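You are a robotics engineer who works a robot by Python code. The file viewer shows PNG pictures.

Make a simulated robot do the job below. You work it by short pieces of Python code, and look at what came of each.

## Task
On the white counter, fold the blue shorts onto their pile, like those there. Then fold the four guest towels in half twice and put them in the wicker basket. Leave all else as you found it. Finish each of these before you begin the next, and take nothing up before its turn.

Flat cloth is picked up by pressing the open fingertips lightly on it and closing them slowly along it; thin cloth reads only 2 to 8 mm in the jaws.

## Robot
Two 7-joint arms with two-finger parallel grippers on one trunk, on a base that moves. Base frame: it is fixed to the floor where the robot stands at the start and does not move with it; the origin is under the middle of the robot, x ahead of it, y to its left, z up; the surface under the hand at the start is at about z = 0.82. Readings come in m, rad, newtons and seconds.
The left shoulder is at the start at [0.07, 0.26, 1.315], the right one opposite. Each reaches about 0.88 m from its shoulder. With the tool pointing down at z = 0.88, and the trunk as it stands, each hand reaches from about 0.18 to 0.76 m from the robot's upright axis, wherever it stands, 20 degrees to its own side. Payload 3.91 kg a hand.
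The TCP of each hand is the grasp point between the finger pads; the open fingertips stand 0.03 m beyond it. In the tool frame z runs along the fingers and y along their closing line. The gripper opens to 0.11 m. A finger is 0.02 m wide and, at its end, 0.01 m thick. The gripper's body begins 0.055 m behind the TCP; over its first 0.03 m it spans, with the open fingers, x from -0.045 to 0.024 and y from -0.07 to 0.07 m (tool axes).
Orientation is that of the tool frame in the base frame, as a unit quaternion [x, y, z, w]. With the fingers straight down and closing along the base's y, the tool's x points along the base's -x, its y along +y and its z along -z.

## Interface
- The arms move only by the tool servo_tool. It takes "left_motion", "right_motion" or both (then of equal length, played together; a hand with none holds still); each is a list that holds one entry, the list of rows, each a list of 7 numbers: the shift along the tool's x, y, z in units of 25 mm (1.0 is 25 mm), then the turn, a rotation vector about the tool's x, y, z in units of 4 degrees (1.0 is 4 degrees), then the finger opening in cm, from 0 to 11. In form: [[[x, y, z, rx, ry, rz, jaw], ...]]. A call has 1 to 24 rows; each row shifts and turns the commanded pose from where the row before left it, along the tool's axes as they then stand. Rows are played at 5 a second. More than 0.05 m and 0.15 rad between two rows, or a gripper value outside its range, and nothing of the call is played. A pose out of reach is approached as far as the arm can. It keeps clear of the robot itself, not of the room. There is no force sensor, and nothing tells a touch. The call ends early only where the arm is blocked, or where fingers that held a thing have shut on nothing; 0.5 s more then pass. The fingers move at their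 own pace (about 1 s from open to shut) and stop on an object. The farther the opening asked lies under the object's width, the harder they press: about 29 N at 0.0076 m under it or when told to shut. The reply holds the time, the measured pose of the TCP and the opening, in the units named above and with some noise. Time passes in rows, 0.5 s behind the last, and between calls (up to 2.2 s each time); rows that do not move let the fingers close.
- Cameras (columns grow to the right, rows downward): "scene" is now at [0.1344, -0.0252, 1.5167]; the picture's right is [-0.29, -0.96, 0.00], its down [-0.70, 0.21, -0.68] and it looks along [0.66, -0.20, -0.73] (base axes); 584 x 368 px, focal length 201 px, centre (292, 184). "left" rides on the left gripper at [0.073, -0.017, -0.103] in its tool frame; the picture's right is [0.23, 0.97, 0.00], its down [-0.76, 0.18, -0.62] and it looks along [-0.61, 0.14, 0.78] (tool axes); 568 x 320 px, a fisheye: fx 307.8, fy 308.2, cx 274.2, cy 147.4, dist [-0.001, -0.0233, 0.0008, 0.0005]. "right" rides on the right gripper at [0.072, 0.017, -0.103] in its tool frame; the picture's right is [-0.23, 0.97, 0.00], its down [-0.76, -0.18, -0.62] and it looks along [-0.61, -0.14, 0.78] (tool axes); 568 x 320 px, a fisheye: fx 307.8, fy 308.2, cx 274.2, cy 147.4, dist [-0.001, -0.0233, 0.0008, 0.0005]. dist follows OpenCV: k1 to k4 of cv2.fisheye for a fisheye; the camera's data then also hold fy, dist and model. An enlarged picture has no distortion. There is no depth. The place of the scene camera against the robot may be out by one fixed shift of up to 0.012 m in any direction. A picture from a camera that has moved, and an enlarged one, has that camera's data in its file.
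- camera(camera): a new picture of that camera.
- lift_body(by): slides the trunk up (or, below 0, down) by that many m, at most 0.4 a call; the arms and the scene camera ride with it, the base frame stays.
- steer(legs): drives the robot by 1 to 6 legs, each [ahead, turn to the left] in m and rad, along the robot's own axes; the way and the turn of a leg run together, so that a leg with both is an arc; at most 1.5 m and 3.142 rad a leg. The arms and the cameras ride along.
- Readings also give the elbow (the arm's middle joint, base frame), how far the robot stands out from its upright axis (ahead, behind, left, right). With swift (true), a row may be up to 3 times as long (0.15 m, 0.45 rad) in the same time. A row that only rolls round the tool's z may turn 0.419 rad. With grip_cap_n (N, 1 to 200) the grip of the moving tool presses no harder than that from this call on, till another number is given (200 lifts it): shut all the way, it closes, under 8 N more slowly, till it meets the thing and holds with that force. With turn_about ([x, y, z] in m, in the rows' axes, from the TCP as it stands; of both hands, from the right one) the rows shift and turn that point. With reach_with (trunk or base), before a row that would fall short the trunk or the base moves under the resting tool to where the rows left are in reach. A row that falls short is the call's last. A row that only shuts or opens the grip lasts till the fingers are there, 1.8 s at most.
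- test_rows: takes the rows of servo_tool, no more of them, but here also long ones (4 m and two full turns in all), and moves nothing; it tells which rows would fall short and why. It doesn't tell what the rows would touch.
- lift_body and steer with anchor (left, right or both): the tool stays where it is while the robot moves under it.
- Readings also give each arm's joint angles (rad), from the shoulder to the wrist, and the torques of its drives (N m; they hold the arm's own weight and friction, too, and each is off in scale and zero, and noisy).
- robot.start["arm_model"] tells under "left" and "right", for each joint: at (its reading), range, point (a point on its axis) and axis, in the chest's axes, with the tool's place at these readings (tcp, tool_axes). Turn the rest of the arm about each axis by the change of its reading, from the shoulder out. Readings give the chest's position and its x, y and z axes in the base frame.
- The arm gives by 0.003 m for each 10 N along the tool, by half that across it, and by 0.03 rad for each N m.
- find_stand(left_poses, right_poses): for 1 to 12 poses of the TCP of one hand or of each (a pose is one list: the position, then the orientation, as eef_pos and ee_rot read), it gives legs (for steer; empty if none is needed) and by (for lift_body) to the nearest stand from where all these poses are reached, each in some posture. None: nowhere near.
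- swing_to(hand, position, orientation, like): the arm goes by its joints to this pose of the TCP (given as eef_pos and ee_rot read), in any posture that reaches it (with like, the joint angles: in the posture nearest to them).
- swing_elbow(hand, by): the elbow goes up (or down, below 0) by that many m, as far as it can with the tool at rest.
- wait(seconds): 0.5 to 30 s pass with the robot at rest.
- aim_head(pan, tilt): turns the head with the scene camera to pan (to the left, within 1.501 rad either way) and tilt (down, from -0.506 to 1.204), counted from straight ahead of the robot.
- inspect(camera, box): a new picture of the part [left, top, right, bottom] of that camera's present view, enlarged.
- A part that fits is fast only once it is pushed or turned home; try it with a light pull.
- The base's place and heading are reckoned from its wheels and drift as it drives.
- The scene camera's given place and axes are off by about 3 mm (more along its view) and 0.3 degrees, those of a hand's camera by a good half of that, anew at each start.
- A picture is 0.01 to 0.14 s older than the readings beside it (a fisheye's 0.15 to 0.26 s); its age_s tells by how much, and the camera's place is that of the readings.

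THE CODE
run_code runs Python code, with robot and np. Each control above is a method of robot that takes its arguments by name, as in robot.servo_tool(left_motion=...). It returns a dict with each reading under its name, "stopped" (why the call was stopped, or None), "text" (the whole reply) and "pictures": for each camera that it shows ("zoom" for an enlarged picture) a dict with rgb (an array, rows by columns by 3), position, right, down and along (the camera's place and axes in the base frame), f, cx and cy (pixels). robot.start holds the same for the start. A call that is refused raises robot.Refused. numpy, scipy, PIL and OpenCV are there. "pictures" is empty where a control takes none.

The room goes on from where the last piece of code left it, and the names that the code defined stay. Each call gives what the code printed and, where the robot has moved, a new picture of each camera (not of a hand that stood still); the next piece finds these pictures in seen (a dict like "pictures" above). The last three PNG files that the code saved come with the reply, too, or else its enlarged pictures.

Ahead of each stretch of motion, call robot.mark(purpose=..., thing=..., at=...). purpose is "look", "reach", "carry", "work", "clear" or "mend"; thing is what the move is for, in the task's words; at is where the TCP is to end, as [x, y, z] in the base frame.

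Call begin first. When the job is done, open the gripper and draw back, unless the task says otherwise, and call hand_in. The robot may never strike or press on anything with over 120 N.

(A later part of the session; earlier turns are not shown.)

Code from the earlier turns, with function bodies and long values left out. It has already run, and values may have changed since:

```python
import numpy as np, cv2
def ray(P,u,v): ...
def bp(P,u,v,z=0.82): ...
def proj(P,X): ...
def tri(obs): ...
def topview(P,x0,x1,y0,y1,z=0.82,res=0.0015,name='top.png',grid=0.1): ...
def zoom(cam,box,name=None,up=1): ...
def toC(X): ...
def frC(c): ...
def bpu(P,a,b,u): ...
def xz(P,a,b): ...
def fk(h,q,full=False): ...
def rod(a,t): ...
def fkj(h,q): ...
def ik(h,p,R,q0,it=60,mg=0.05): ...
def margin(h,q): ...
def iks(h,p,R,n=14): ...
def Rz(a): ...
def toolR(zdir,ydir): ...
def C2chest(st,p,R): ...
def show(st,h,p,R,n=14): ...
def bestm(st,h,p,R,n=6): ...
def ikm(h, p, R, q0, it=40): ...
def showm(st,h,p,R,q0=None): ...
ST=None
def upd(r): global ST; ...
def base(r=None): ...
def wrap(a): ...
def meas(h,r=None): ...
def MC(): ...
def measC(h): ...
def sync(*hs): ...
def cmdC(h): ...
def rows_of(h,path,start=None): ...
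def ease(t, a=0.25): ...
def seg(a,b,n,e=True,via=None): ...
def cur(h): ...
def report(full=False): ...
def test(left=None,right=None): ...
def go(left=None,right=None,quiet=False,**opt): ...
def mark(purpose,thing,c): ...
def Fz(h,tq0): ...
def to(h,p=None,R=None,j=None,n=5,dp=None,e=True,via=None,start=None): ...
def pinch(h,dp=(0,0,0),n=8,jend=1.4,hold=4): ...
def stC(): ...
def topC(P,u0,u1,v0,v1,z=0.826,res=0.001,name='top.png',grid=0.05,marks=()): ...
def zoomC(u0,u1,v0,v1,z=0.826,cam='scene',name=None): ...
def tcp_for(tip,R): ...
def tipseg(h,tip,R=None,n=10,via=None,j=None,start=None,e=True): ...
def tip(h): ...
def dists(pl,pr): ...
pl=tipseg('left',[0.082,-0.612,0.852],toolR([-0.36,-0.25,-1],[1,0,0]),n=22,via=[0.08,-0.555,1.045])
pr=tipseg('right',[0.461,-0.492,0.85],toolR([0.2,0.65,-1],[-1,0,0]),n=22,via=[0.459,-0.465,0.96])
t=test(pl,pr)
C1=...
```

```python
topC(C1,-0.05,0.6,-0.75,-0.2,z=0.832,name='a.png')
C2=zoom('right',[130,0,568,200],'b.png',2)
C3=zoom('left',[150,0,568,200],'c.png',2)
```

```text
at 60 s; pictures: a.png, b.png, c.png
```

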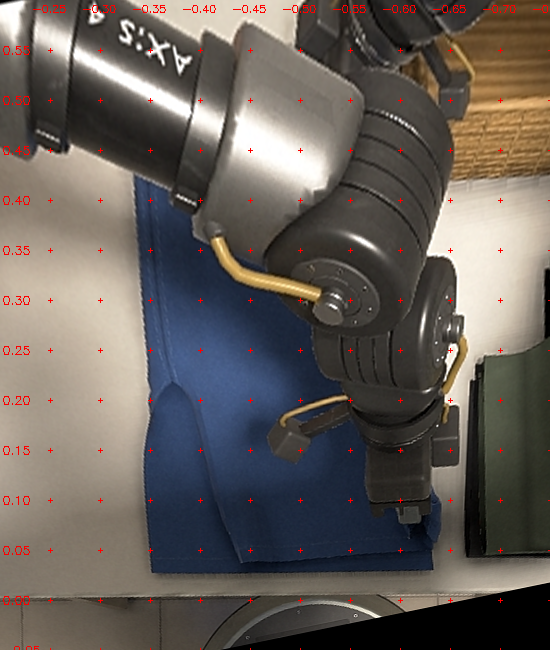

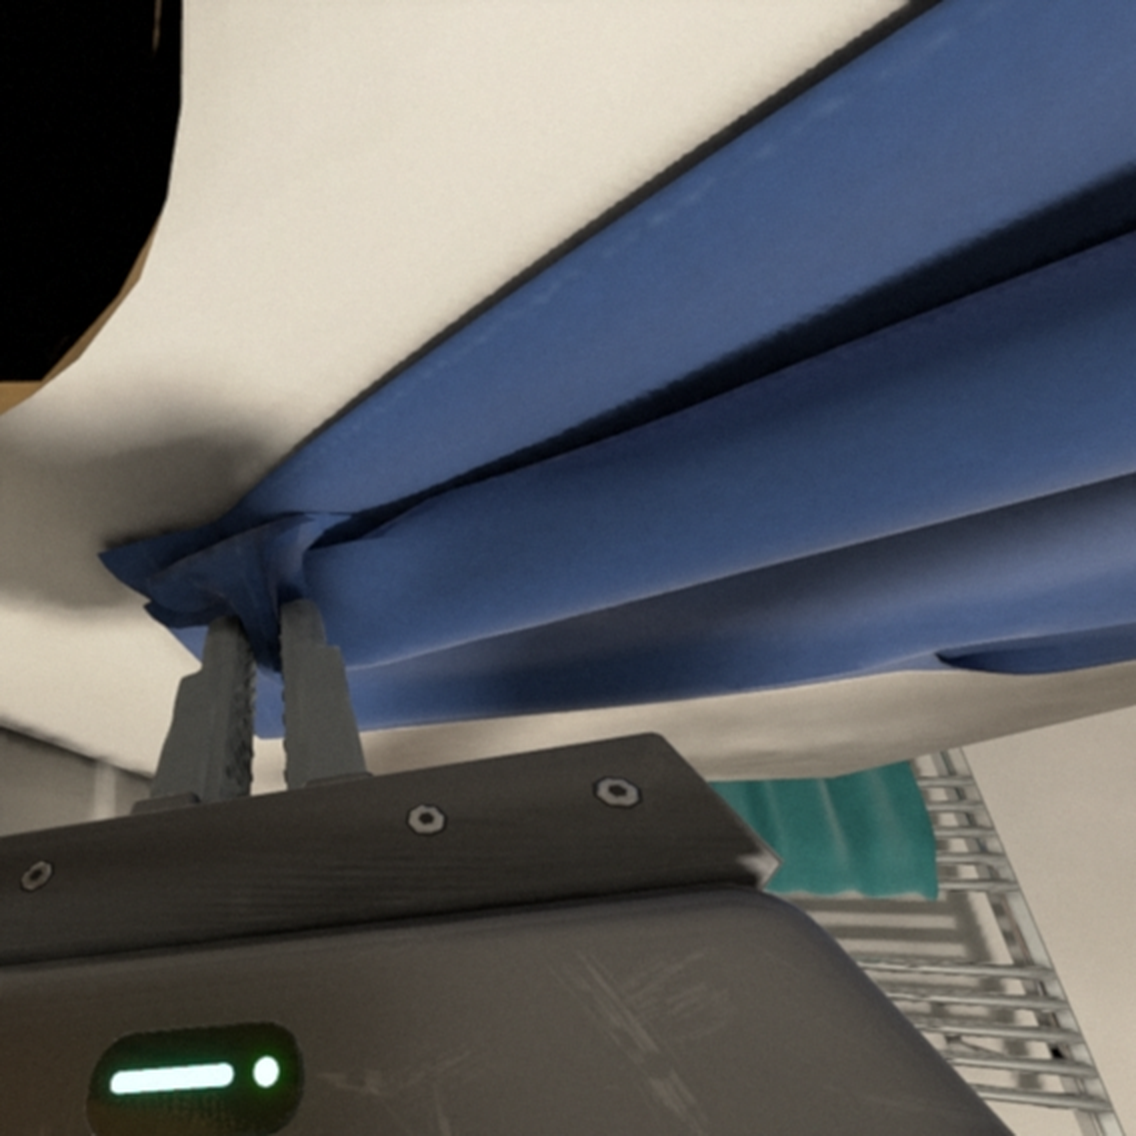

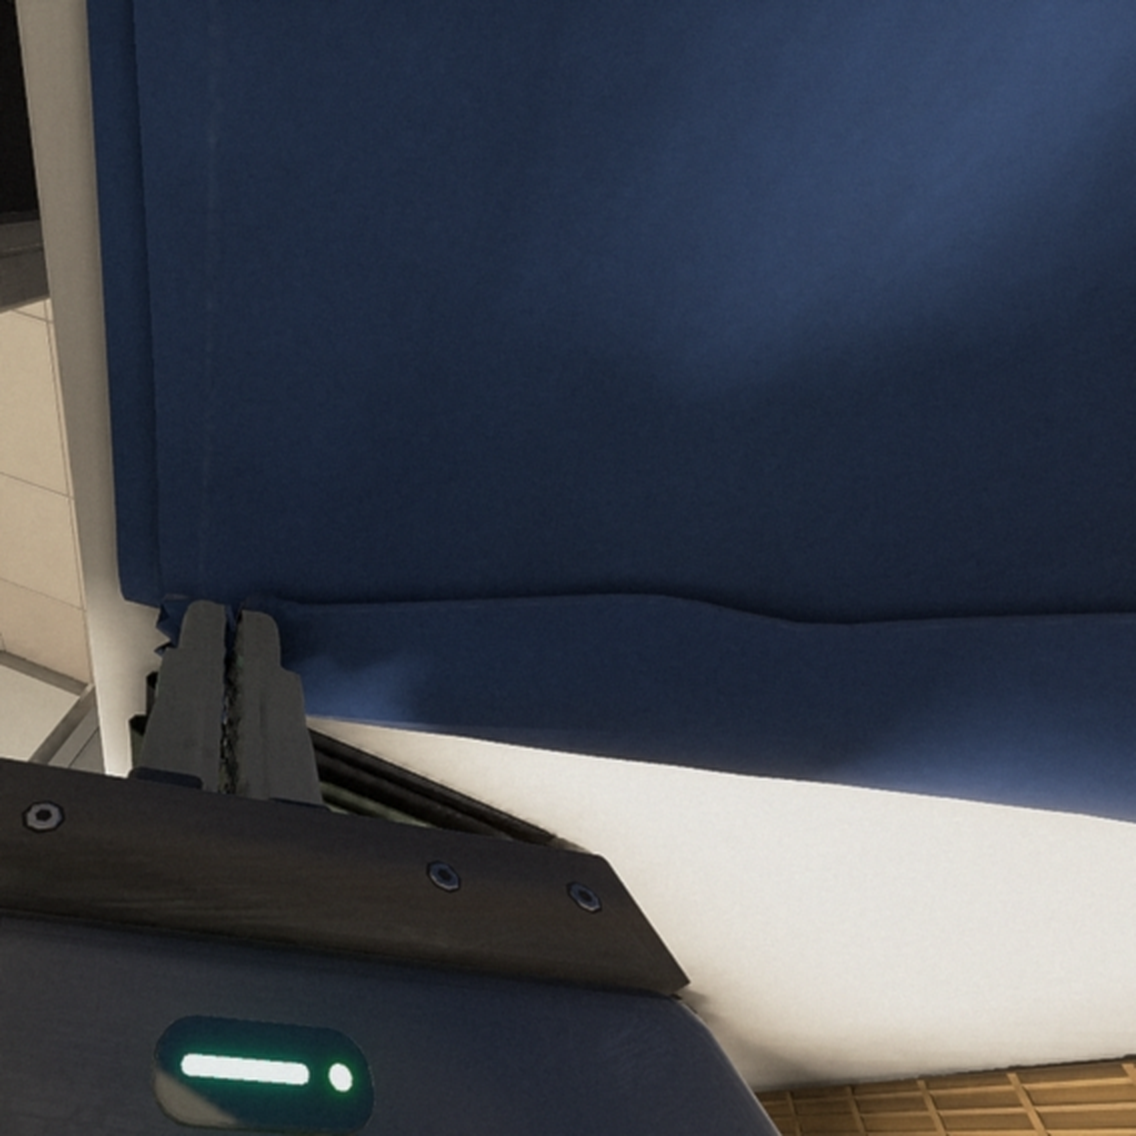

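```python
pl=tipseg('left',[0.083,-0.325,1.088],toolR([-0.25,0,-1],[1,0,0]),n=16,via=[0.082,-0.50,1.07])
pr=tipseg('right',[0.457,-0.335,0.982],n=16,via=[0.46,-0.44,0.97])
print(dists(pl,pr))
t=test(pl,pr)
if 'every row' in t['text']:
    mark('mend','blue shorts',[0.09,-0.52,0.885]);go(pl,pr);C1=zoomC(-0.02,0.6,-0.7,-0.2,name='a.png')
pl=tipseg('left',[0.08,-0.525,0.856],toolR([-0.25,0,-1],[1,0,0]),n=20,via=[0.08,-0.475,1.025])
pr=tipseg('right',[0.465,-0.465,0.853],toolR([0.15,0.65,-1],[-1,0,0]),n=20,via=[0.459,-0.43,0.955])
print(dists(pl,pr));print([round(float(np.hypot(*(a[0]+0.03*a[1][:,2]-[0,-0.345,0.83])[1:])),3) for a in pl])
t=test(pl,pr)
```

```text
[0.397, 0.396, 0.395, 0.393, 0.391, 0.39, 0.39, 0.389, 0.389, 0.389, 0.389, 0.389, 0.389, 0.389, 0.389, 0.389]
every row is in reach
left C [ 0.0897 -0.3253  1.1167] err mm [-0.6 -0.3 -0.4] rot 0.2 open 0.0034 q [ 2.22  0.42 -1.74  2.38 -1.12  0.72  1.84] el [ 0.09 -0.09  1.43]
right C [ 0.4523 -0.3504  1.0069] err mm [0.2 0.8 0.1] rot 0.2 open 0.0104 q [ 1.74  0.08 -1.89  1.23 -0.73  0.16  1.53] el [ 0.3  -0.7   1.27]
t 63.5 chest z 1.2189 stopped None
[0.389, 0.389, 0.388, 0.388, 0.387, 0.387, 0.386, 0.386, 0.386, 0.386, 0.386, 0.386, 0.387, 0.387, 0.388, 0.388, 0.389, 0.389, 0.39, 0.39]
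[0.258, 0.255, 0.25, 0.244, 0.236, 0.227, 0.219, 0.212, 0.205, 0.199, 0.193, 0.188, 0.184, 0.181, 0.179, 0.179, 0.18, 0.181, 0.182, 0.182]
every row is in reach
at 64 s; pictures: scene, right, left, a.png
```

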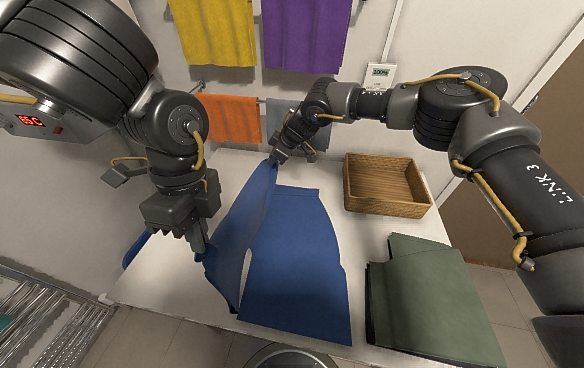

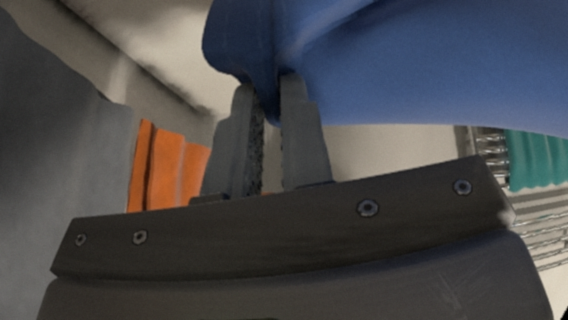

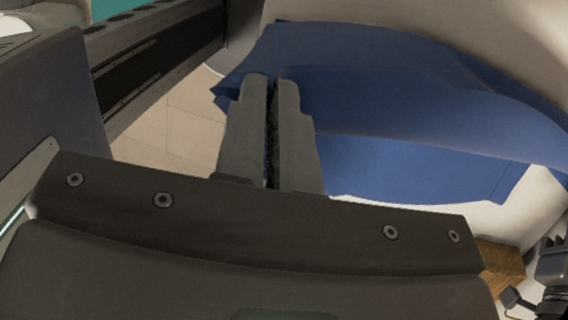

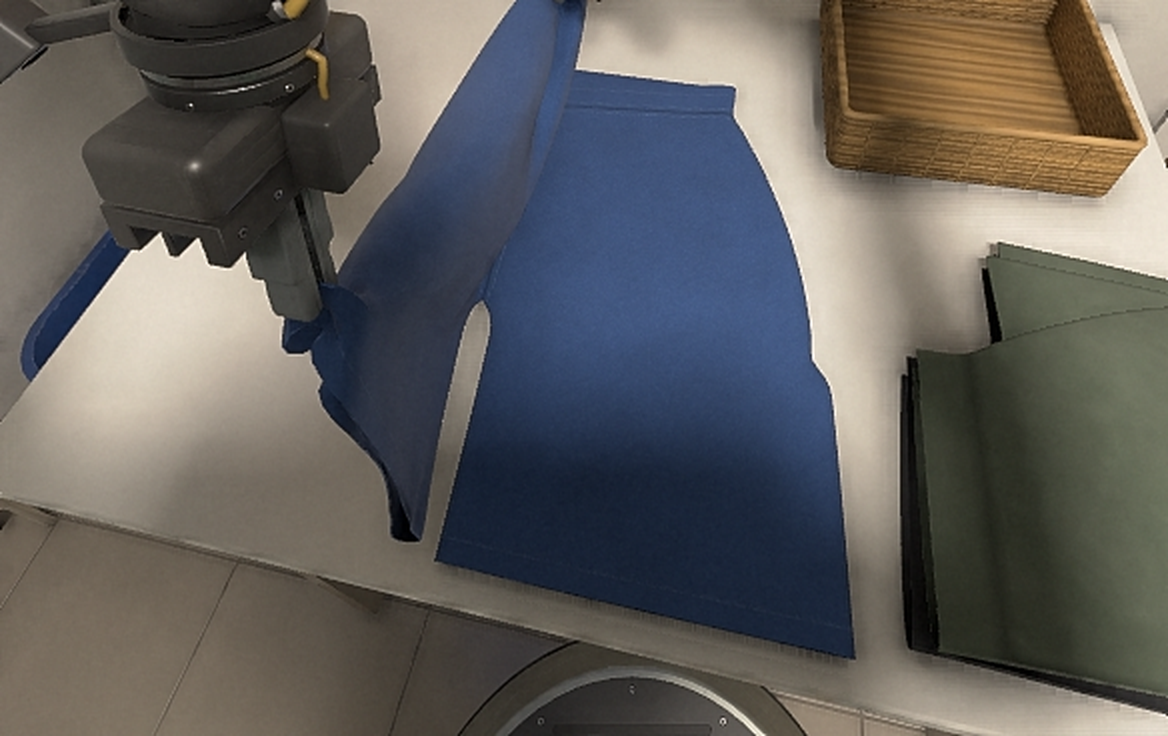

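```python
mark('work','blue shorts',[0.09,-0.525,0.885]);go(pl,pr);C1=zoomC(-0.02,0.6,-0.7,-0.2,name='a.png');topC(C1,-0.05,0.6,-0.75,-0.2,z=0.832,name='b.png');
```

```text
left C [ 0.0871 -0.5255  0.885 ] err mm [-0.1 -0.5 -0.1] rot 0.2 open 0.0034 q [ 1.7  -0.26 -1.99  1.98 -1.    0.16  2.01] el [ 0.2  -0.32  1.25]
right C [ 0.4613 -0.4807  0.8787] err mm [0.  0.5 0.7] rot 0.3 open 0.0104 q [ 1.55  0.36 -2.    1.36 -0.55  0.12  1.32] el [ 0.31 -0.81  1.2 ]
t 68.3 chest z 1.2189 stopped None
at 68 s; pictures: scene, right, left, a.png, b.png
```

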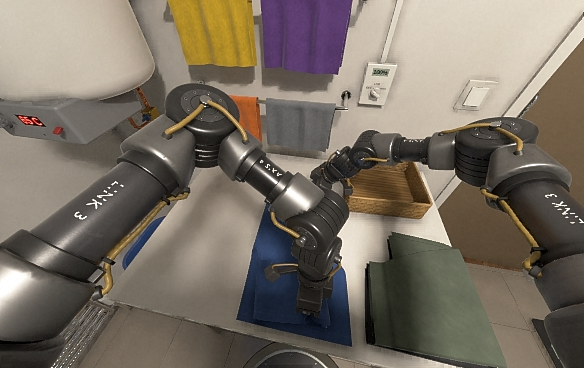

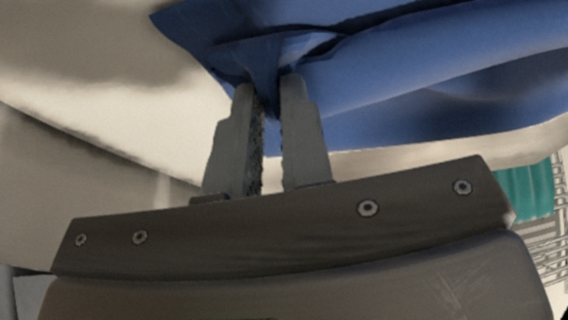

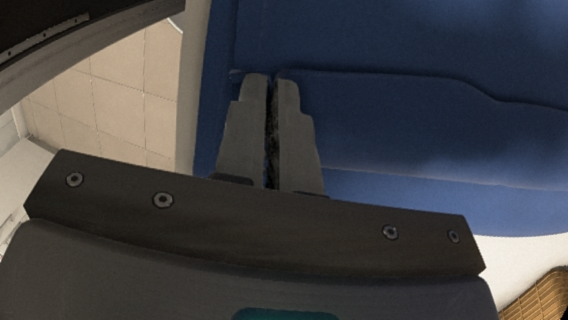

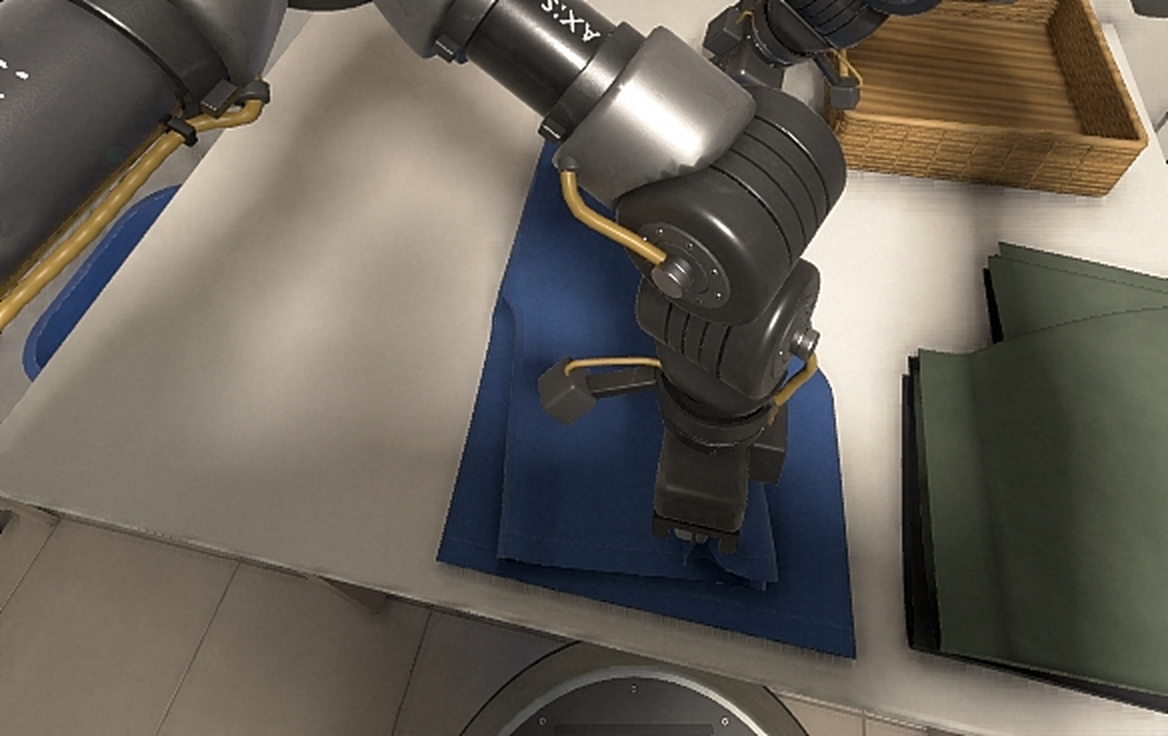

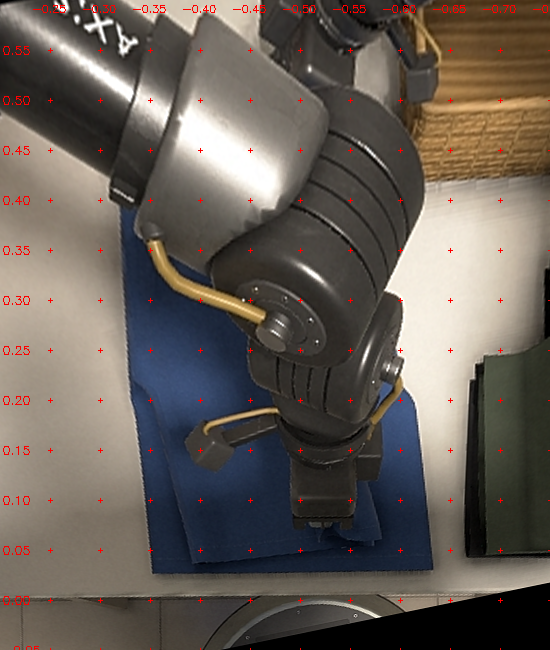

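```python
pl=tipseg('left',[0.078,-0.322,1.082],n=12,via=[0.08,-0.45,1.07])
pr=tipseg('right',[0.455,-0.335,0.978],n=12,via=[0.46,-0.42,0.96])
pl+=tipseg('left',[0.078,-0.352,1.045],n=6,via=[0.078,-0.328,1.06],start=pl[-1])
pr+=tipseg('right',[0.458,-0.36,0.965],n=6,start=pr[-1])
print(dists(pl,pr))
t=test(pl,pr)
if 'every row' in t['text']:
    mark('mend','blue shorts',[0.09,-0.52,0.885]);go(pl,pr);C1=zoomC(-0.02,0.6,-0.7,-0.2,name='a.png')
```

```text
[0.389, 0.389, 0.388, 0.388, 0.389, 0.39, 0.391, 0.392, 0.392, 0.392, 0.391, 0.391, 0.391, 0.39, 0.389, 0.389, 0.389, 0.388]
every row is in reach
left C [ 0.0844 -0.3523  1.0739] err mm [-0.8 -0.3 -0.2] rot 0.2 open 0.0034 q [ 2.12  0.32 -1.75  2.41 -1.08  0.57  1.95] el [ 0.12 -0.11  1.4 ]
right C [ 0.4545 -0.375   0.9907] err mm [0.3 1.2 0.7] rot 0.2 open 0.0104 q [ 1.73  0.13 -1.93  1.25 -0.69  0.21  1.52] el [ 0.31 -0.72  1.26]
t 72.4 chest z 1.2172 stopped None
at 72 s; pictures: scene, right, left, a.png
```

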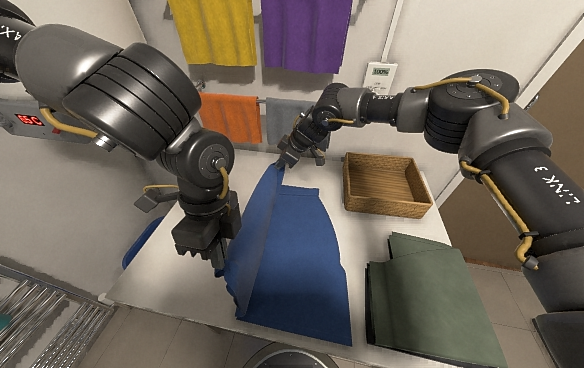

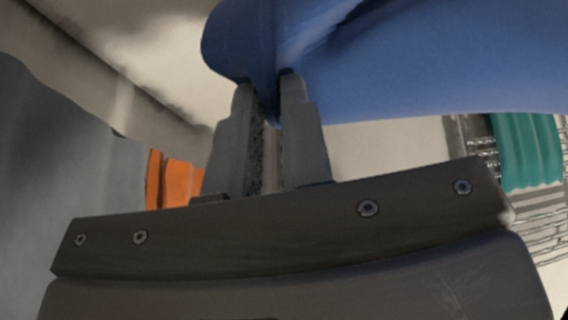

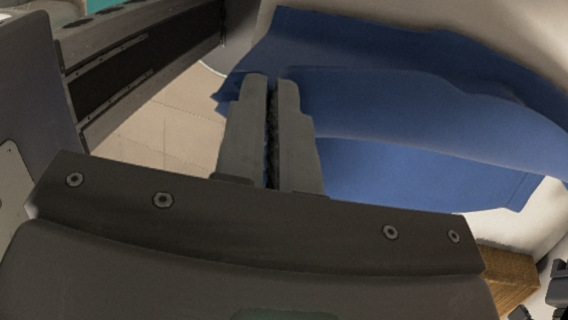

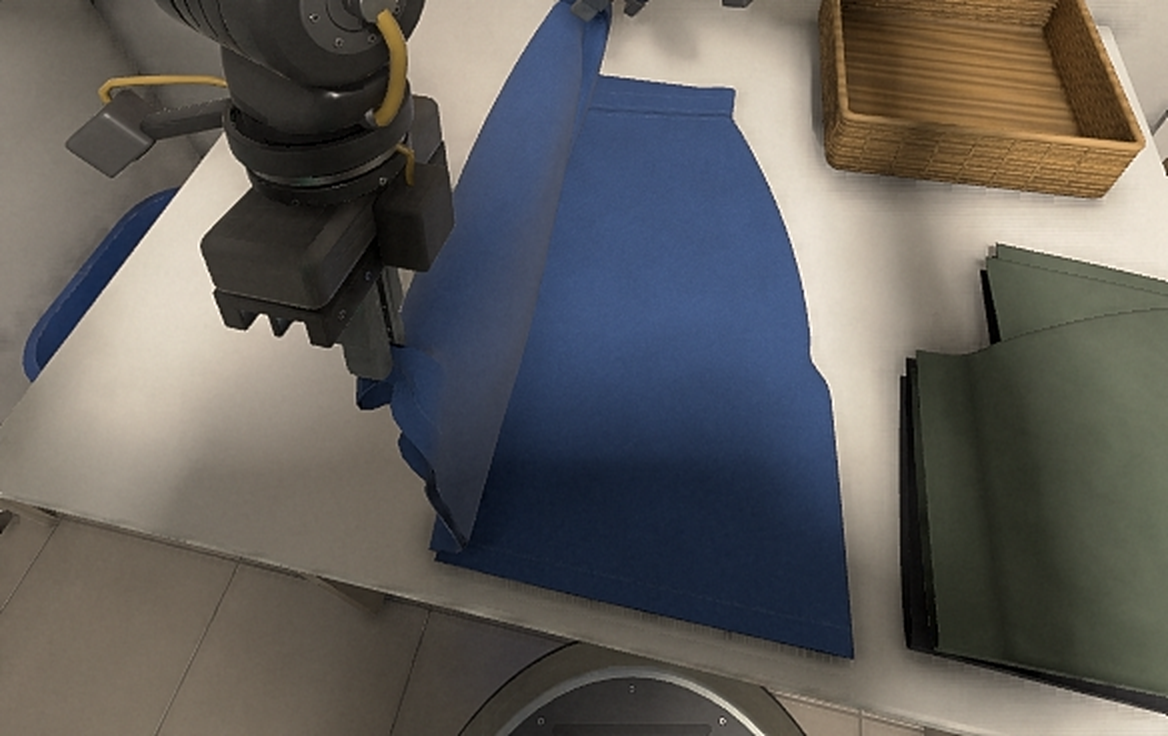

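```python
pl=tipseg('left',[0.078,-0.505,0.856],n=16,via=[0.078,-0.46,0.97])
pr=tipseg('right',[0.466,-0.457,0.853],n=16,via=[0.462,-0.43,0.93])
print(dists(pl,pr))
mark('work','blue shorts',[0.085,-0.505,0.885]);go(pl,pr);C1=zoomC(-0.02,0.6,-0.7,-0.2,name='a.png');topC(C1,-0.05,0.6,-0.75,-0.2,z=0.832,name='b.png');
```

```text
[0.388, 0.388, 0.388, 0.387, 0.387, 0.387, 0.387, 0.387, 0.387, 0.388, 0.388, 0.389, 0.39, 0.39, 0.391, 0.391]
left C [ 0.0858 -0.5057  0.8854] err mm [ 0.5 -0.7  0.3] rot 0.2 open 0.0034 q [ 1.69 -0.21 -1.98  2.03 -1.02  0.14  2.  ] el [ 0.21 -0.3   1.25]
right C [ 0.4625 -0.4725  0.8787] err mm [0.3 0.7 0.7] rot 0.2 open 0.0104 q [ 1.55  0.33 -2.01  1.34 -0.55  0.13  1.33] el [ 0.31 -0.8   1.2 ]
t 76.0 chest z 1.218 stopped None
at 76 s; pictures: scene, right, left, a.png, b.png
```

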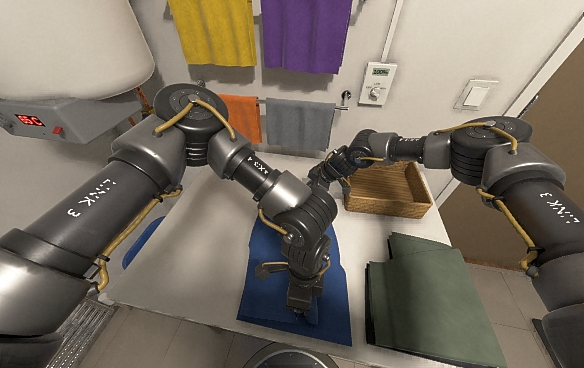

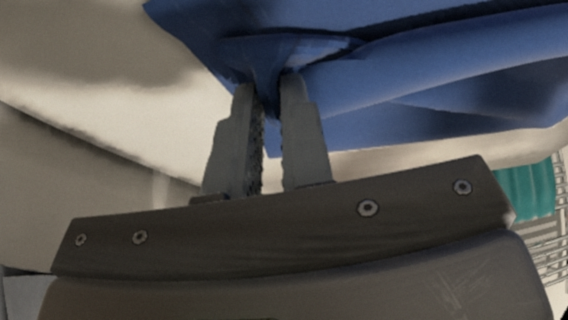

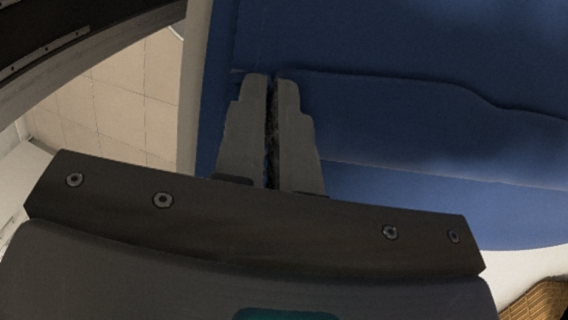

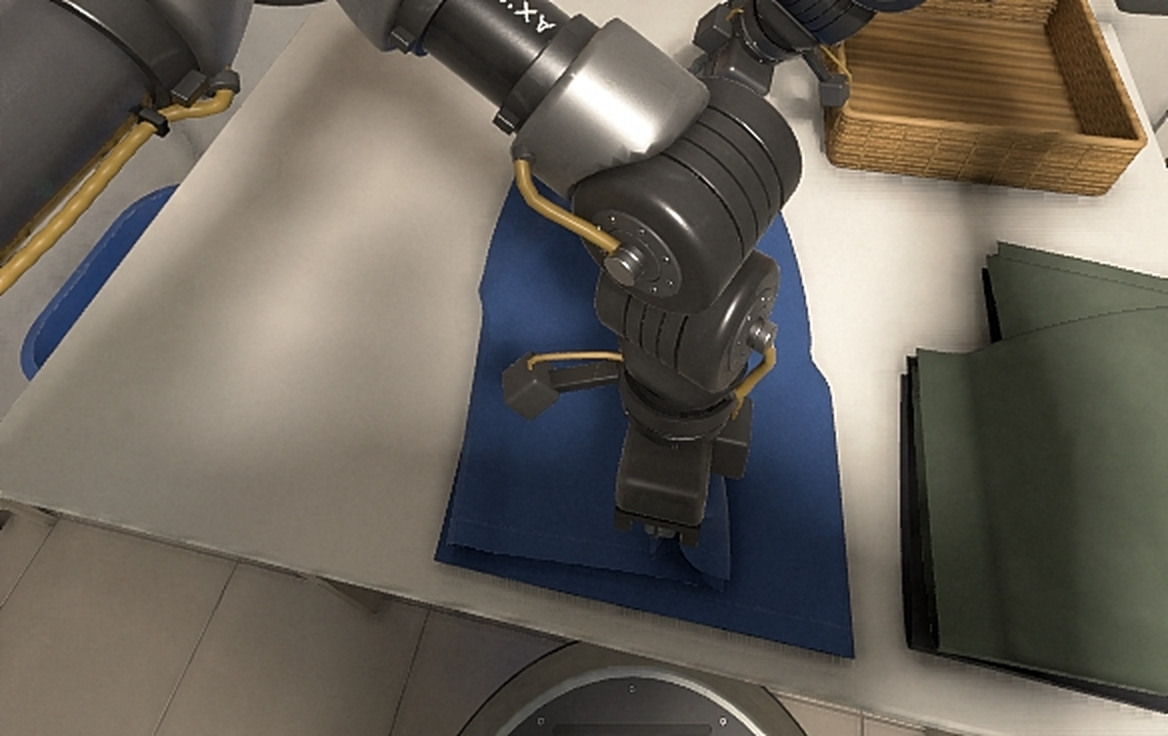

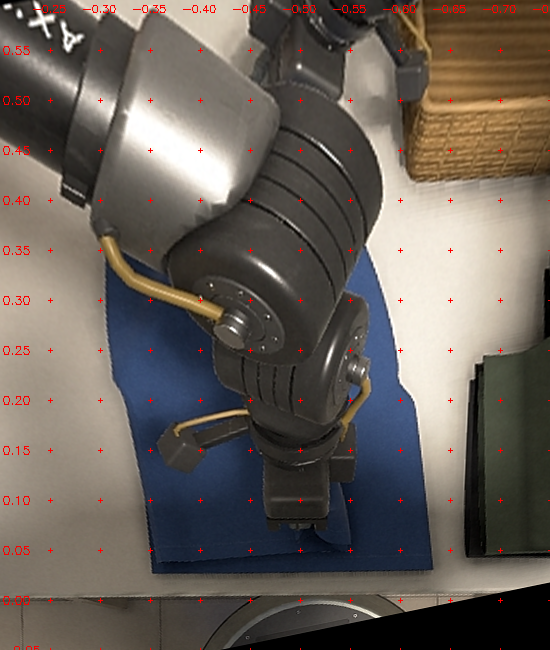

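```python
pl=to('left',j=4.0,n=1)*4;pr=to('right',j=4.0,n=1)*4
RLs=toolR([-0.1,0,-1],[1,0,0]);RRs=toolR([0.1,0.2,-1],[-1,0,0])
pl+=tipseg('left',[0.11,-0.42,0.91],RLs,n=10,via=[0.08,-0.505,0.92],j=7,start=pl[-1])
pr+=tipseg('right',[0.42,-0.385,0.91],RRs,n=10,via=[0.466,-0.457,0.92],j=7,start=pr[-1])
t=test(pl,pr)
if 'every row' in t['text']:
    mark('clear','blue shorts',[0.11,-0.42,0.94]);go(pl,pr);C1=zoomC(-0.02,0.6,-0.7,-0.2,name='a.png');topC(C1,-0.05,0.6,-0.75,-0.2,z=0.835,name='b.png');
```

```text
every row is in reach
left C [ 0.1131 -0.4201  0.94  ] err mm [ 0.1 -0.1  0.1] rot 0.2 open 0.0693 q [ 1.85  0.01 -1.96  2.27 -1.06  0.07  2.  ] el [ 0.19 -0.22  1.31]
right C [ 0.4172 -0.3904  0.9402] err mm [0.1 0.4 0.9] rot 0.0 open 0.0697 q [ 1.74 -0.08 -2.06  1.15 -0.96  0.27  1.54] el [ 0.29 -0.65  1.27]
t 79.8 chest z 1.2194 stopped None
at 80 s; pictures: scene, right, left, a.png, b.png
```

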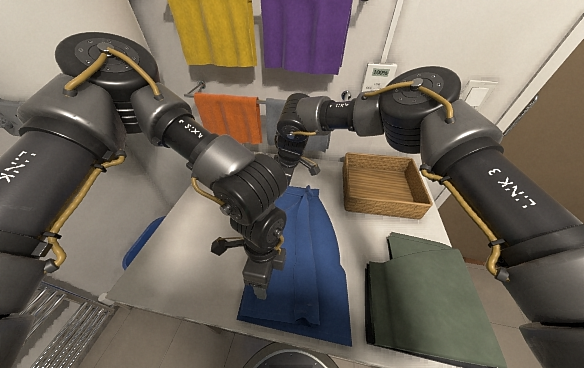

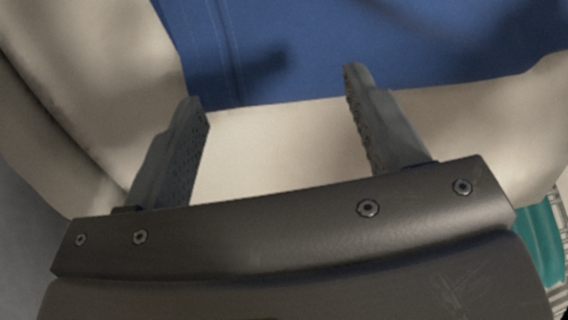

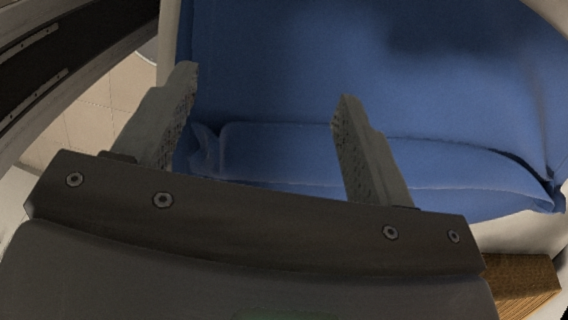

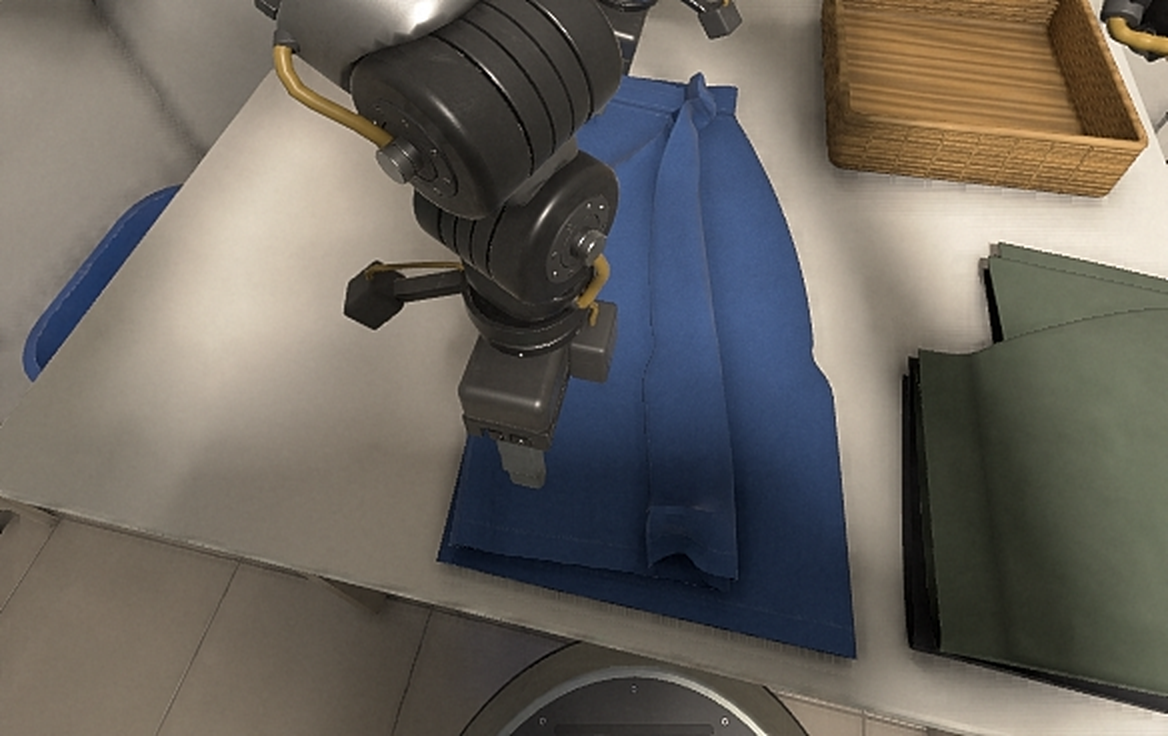

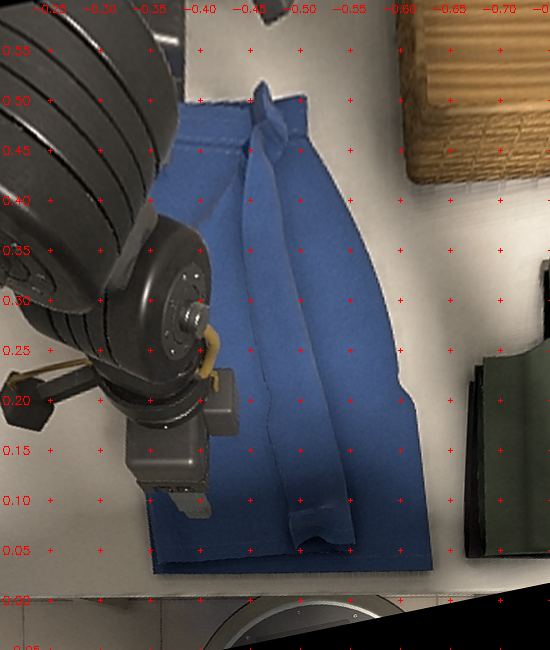

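```python
C2=zoom('left',[150,40,568,260],'a.png',2)
st=stC();qL=np.array(ST['left_joint angles'])
for v in [-0.56,-0.60,-0.64]:
    for t in [0,0.2,0.4]: print(v,t,showm(st,'left',tcp_for([0.125,v,0.835],toolR([0,-t,-1],[1,0,0])),toolR([0,-t,-1],[1,0,0]),q0=qL))
```

```text
-0.56 0 m0.06 [ 1.54 -0.34 -1.88  1.86 -1.3  -0.11  1.98] el[ 0.42  0.11 -0.02]
-0.56 0.2 m0.20 [ 1.54 -0.2  -1.91  1.99 -1.08 -0.23  1.93] el[ 0.43  0.16 -0.02]
-0.56 0.4 m0.37 [ 1.45 -0.03 -1.88  2.06 -0.98 -0.35  1.77] el[ 0.44  0.22 -0.06]
-0.6 0 X0.009
-0.6 0.2 m0.12 [ 1.48 -0.28 -1.84  1.87 -1.17 -0.23  1.91] el[ 0.42  0.13 -0.04]
-0.6 0.4 m0.27 [ 1.42 -0.13 -1.85  1.97 -1.01 -0.34  1.79] el[ 0.44  0.18 -0.06]
-0.64 0 X0.035
-0.64 0.2 m0.04 [ 1.37 -0.36 -1.74  1.73 -1.31 -0.26  1.85] el[ 0.41  0.1  -0.07]
-0.64 0.4 m0.18 [ 1.36 -0.23 -1.78  1.86 -1.09 -0.34  1.78] el[ 0.42  0.15 -0.08]
at 80 s; pictures: a.png
```

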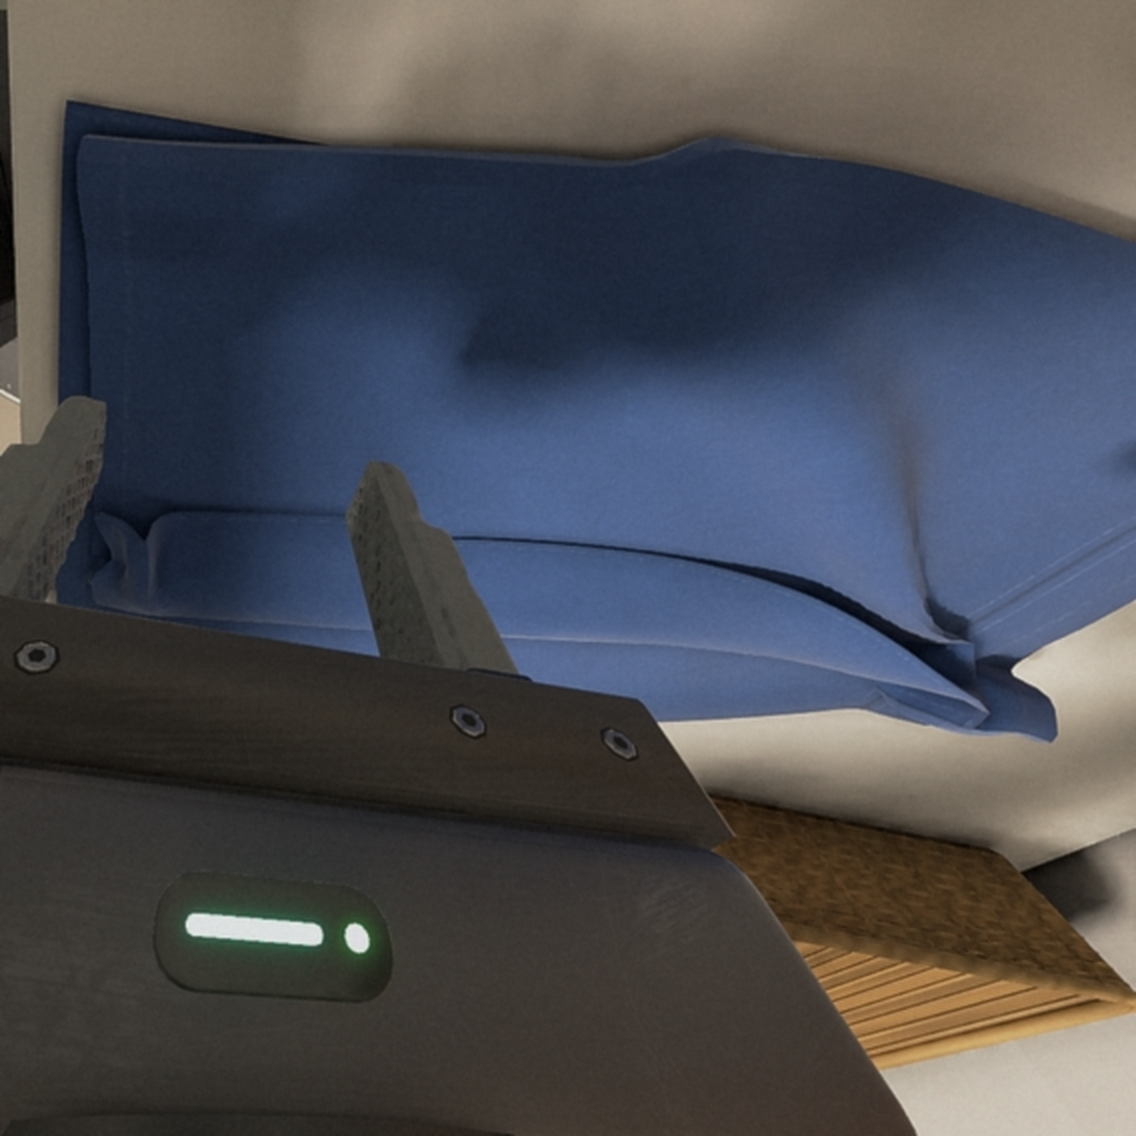

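```python
RLs=toolR([0,0,-1],[1,0,0]);RRs=toolR([0,0.1,-1],[-1,0,0])
pl=tipseg('left',[0.125,-0.455,0.833],RLs,n=8,j=7);pr=tipseg('right',[0.355,-0.42,0.835],RRs,n=8,j=7)
t=test(pl,pr)
if 'every row' in t['text']:
    mark('work','blue shorts',[0.125,-0.64,0.875]);go(pl,pr);report(True)
    C2=zoom('left',[130,20,430,200],'a.png',2);C3=zoom('right',[130,0,430,200],'b.png',2)
```

```text
every row is in reach
left C [ 0.125  -0.4554  0.8631] err mm [ 0.  -0.4  0.1] rot 0.2 open 0.0693 q [ 1.67 -0.13 -2.06  2.12 -1.08 -0.17  1.99] el [ 0.21 -0.27  1.24]
right C [ 0.3555 -0.4231  0.8654] err mm [ 0.5 -0.1  0.5] rot 0.3 open 0.0697 q [ 1.64 -0.05 -2.09  1.31 -0.98  0.19  1.62] el [ 0.29 -0.66  1.23]
t 81.9 chest z 1.2204 stopped None
left C [ 0.125  -0.4554  0.8631] err mm [ 0.  -0.4  0.1] rot 0.2 open 0.0693 q [ 1.67 -0.13 -2.06  2.12 -1.08 -0.17  1.99] el [ 0.21 -0.27  1.24]
    tq [14.75, -0.04, 9.78, 0.28, 0.0, 0.02, -0.1]
right C [ 0.3555 -0.4231  0.8654] err mm [ 0.5 -0.1  0.5] rot 0.3 open 0.0697 q [ 1.64 -0.05 -2.09  1.31 -0.98  0.19  1.62] el [ 0.29 -0.66  1.23]
    tq [18.82, 0.02, 4.28, -2.4, 0.09, 0.08, 0.05]
t 81.9 chest z 1.2204 stopped None
at 82 s; pictures: scene, right, left, a.png, b.png
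```

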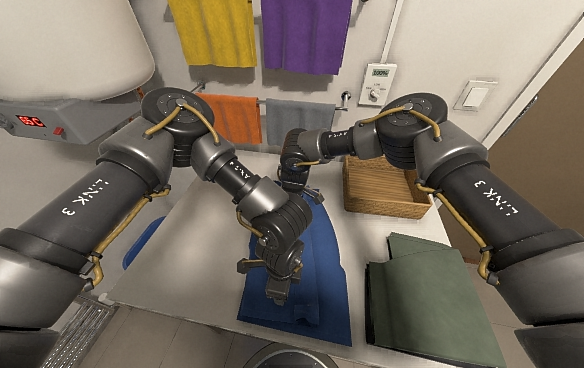

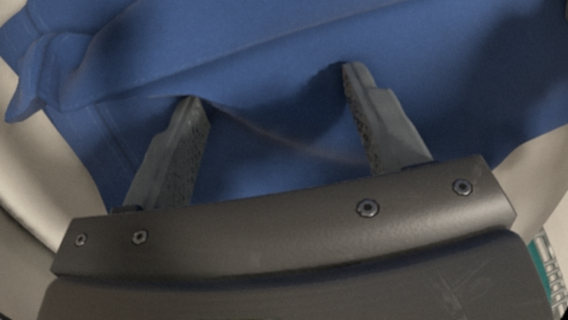

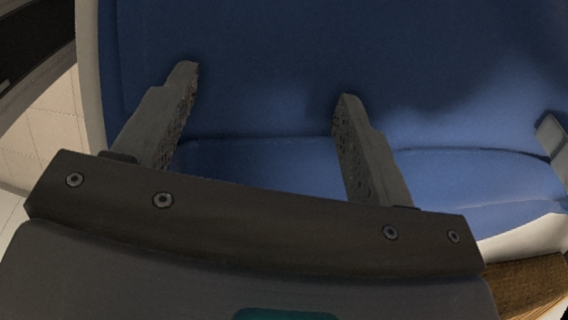

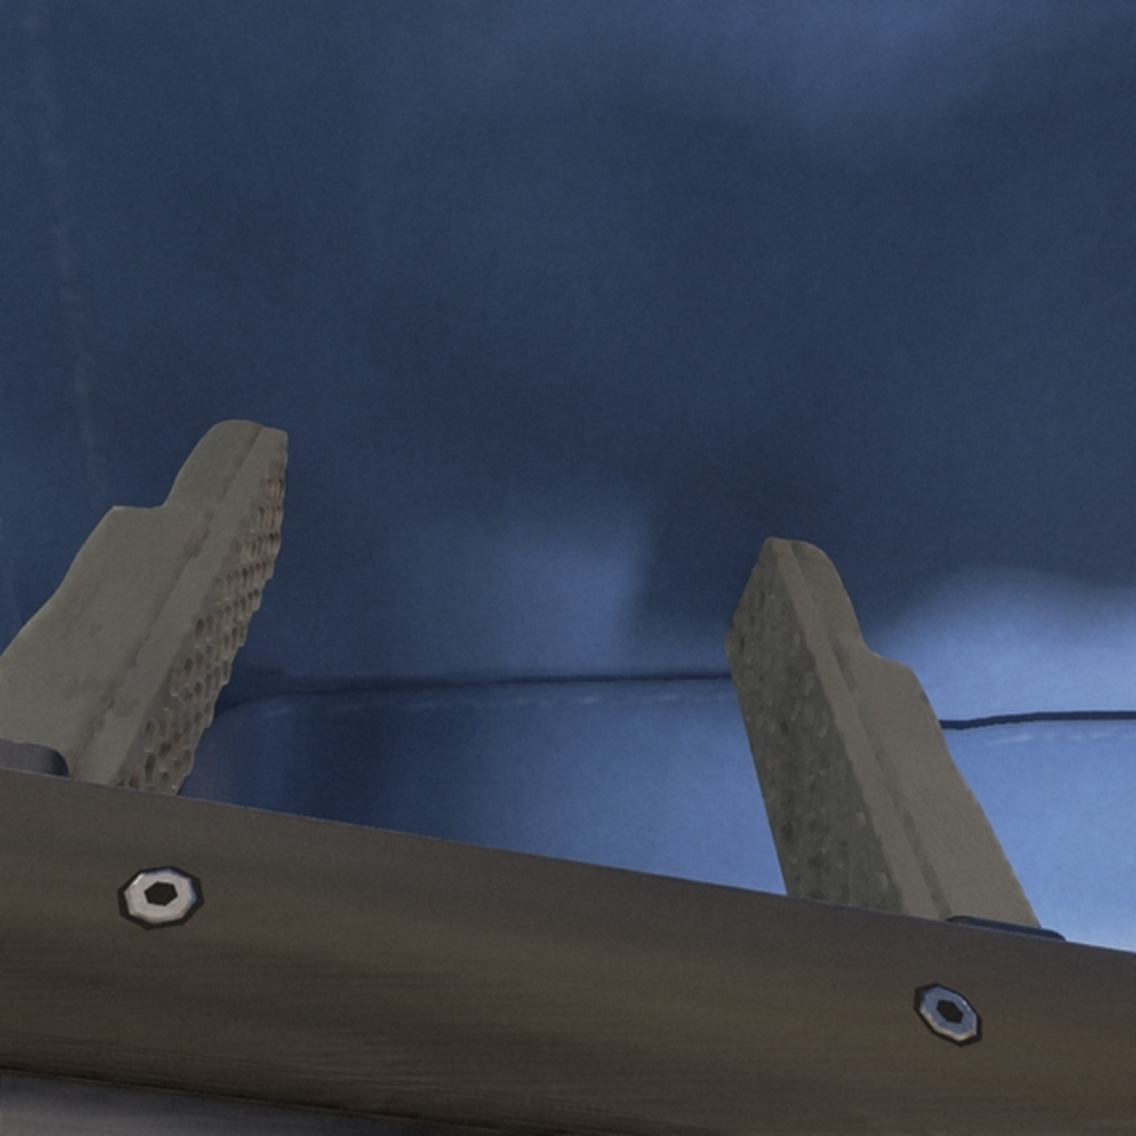

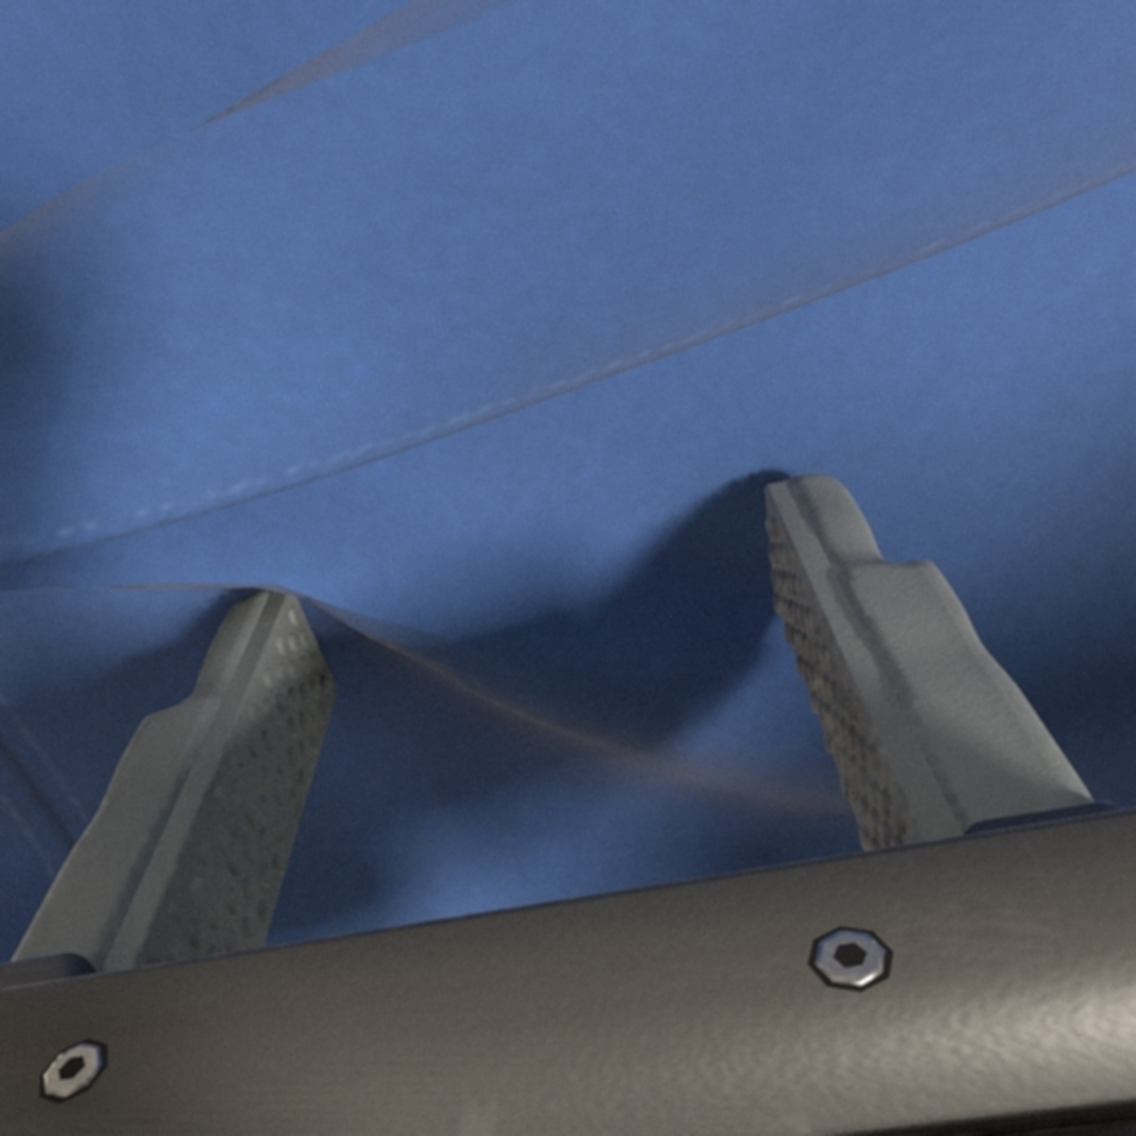

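```python
pl=tipseg('left',[0.122,-0.555,0.834],toolR([0,-0.05,-1],[1,0,0]),n=12);pr=tipseg('right',[0.37,-0.495,0.838],n=12)
t=test(pl,pr)
if 'every row' in t['text']:
    go(pl,pr);C1=zoomC(-0.02,0.6,-0.7,-0.2,name='a.png')
```

```text
every row is in reach
left C [ 0.1218 -0.5536  0.8643] err mm [-0.2 -0.1  0.3] rot 0.3 open 0.0693 q [ 1.61 -0.32 -1.96  1.92 -1.14 -0.12  2.01] el [ 0.2  -0.34  1.22]
right C [ 0.3709 -0.4977  0.8687] err mm [0.9 0.3 0.8] rot 0.3 open 0.0697 q [ 1.67  0.14 -2.1   1.48 -0.97  0.14  1.57] el [ 0.31 -0.73  1.24]
t 84.7 chest z 1.2203 stopped None
at 85 s; pictures: scene, right, left, a.png
```

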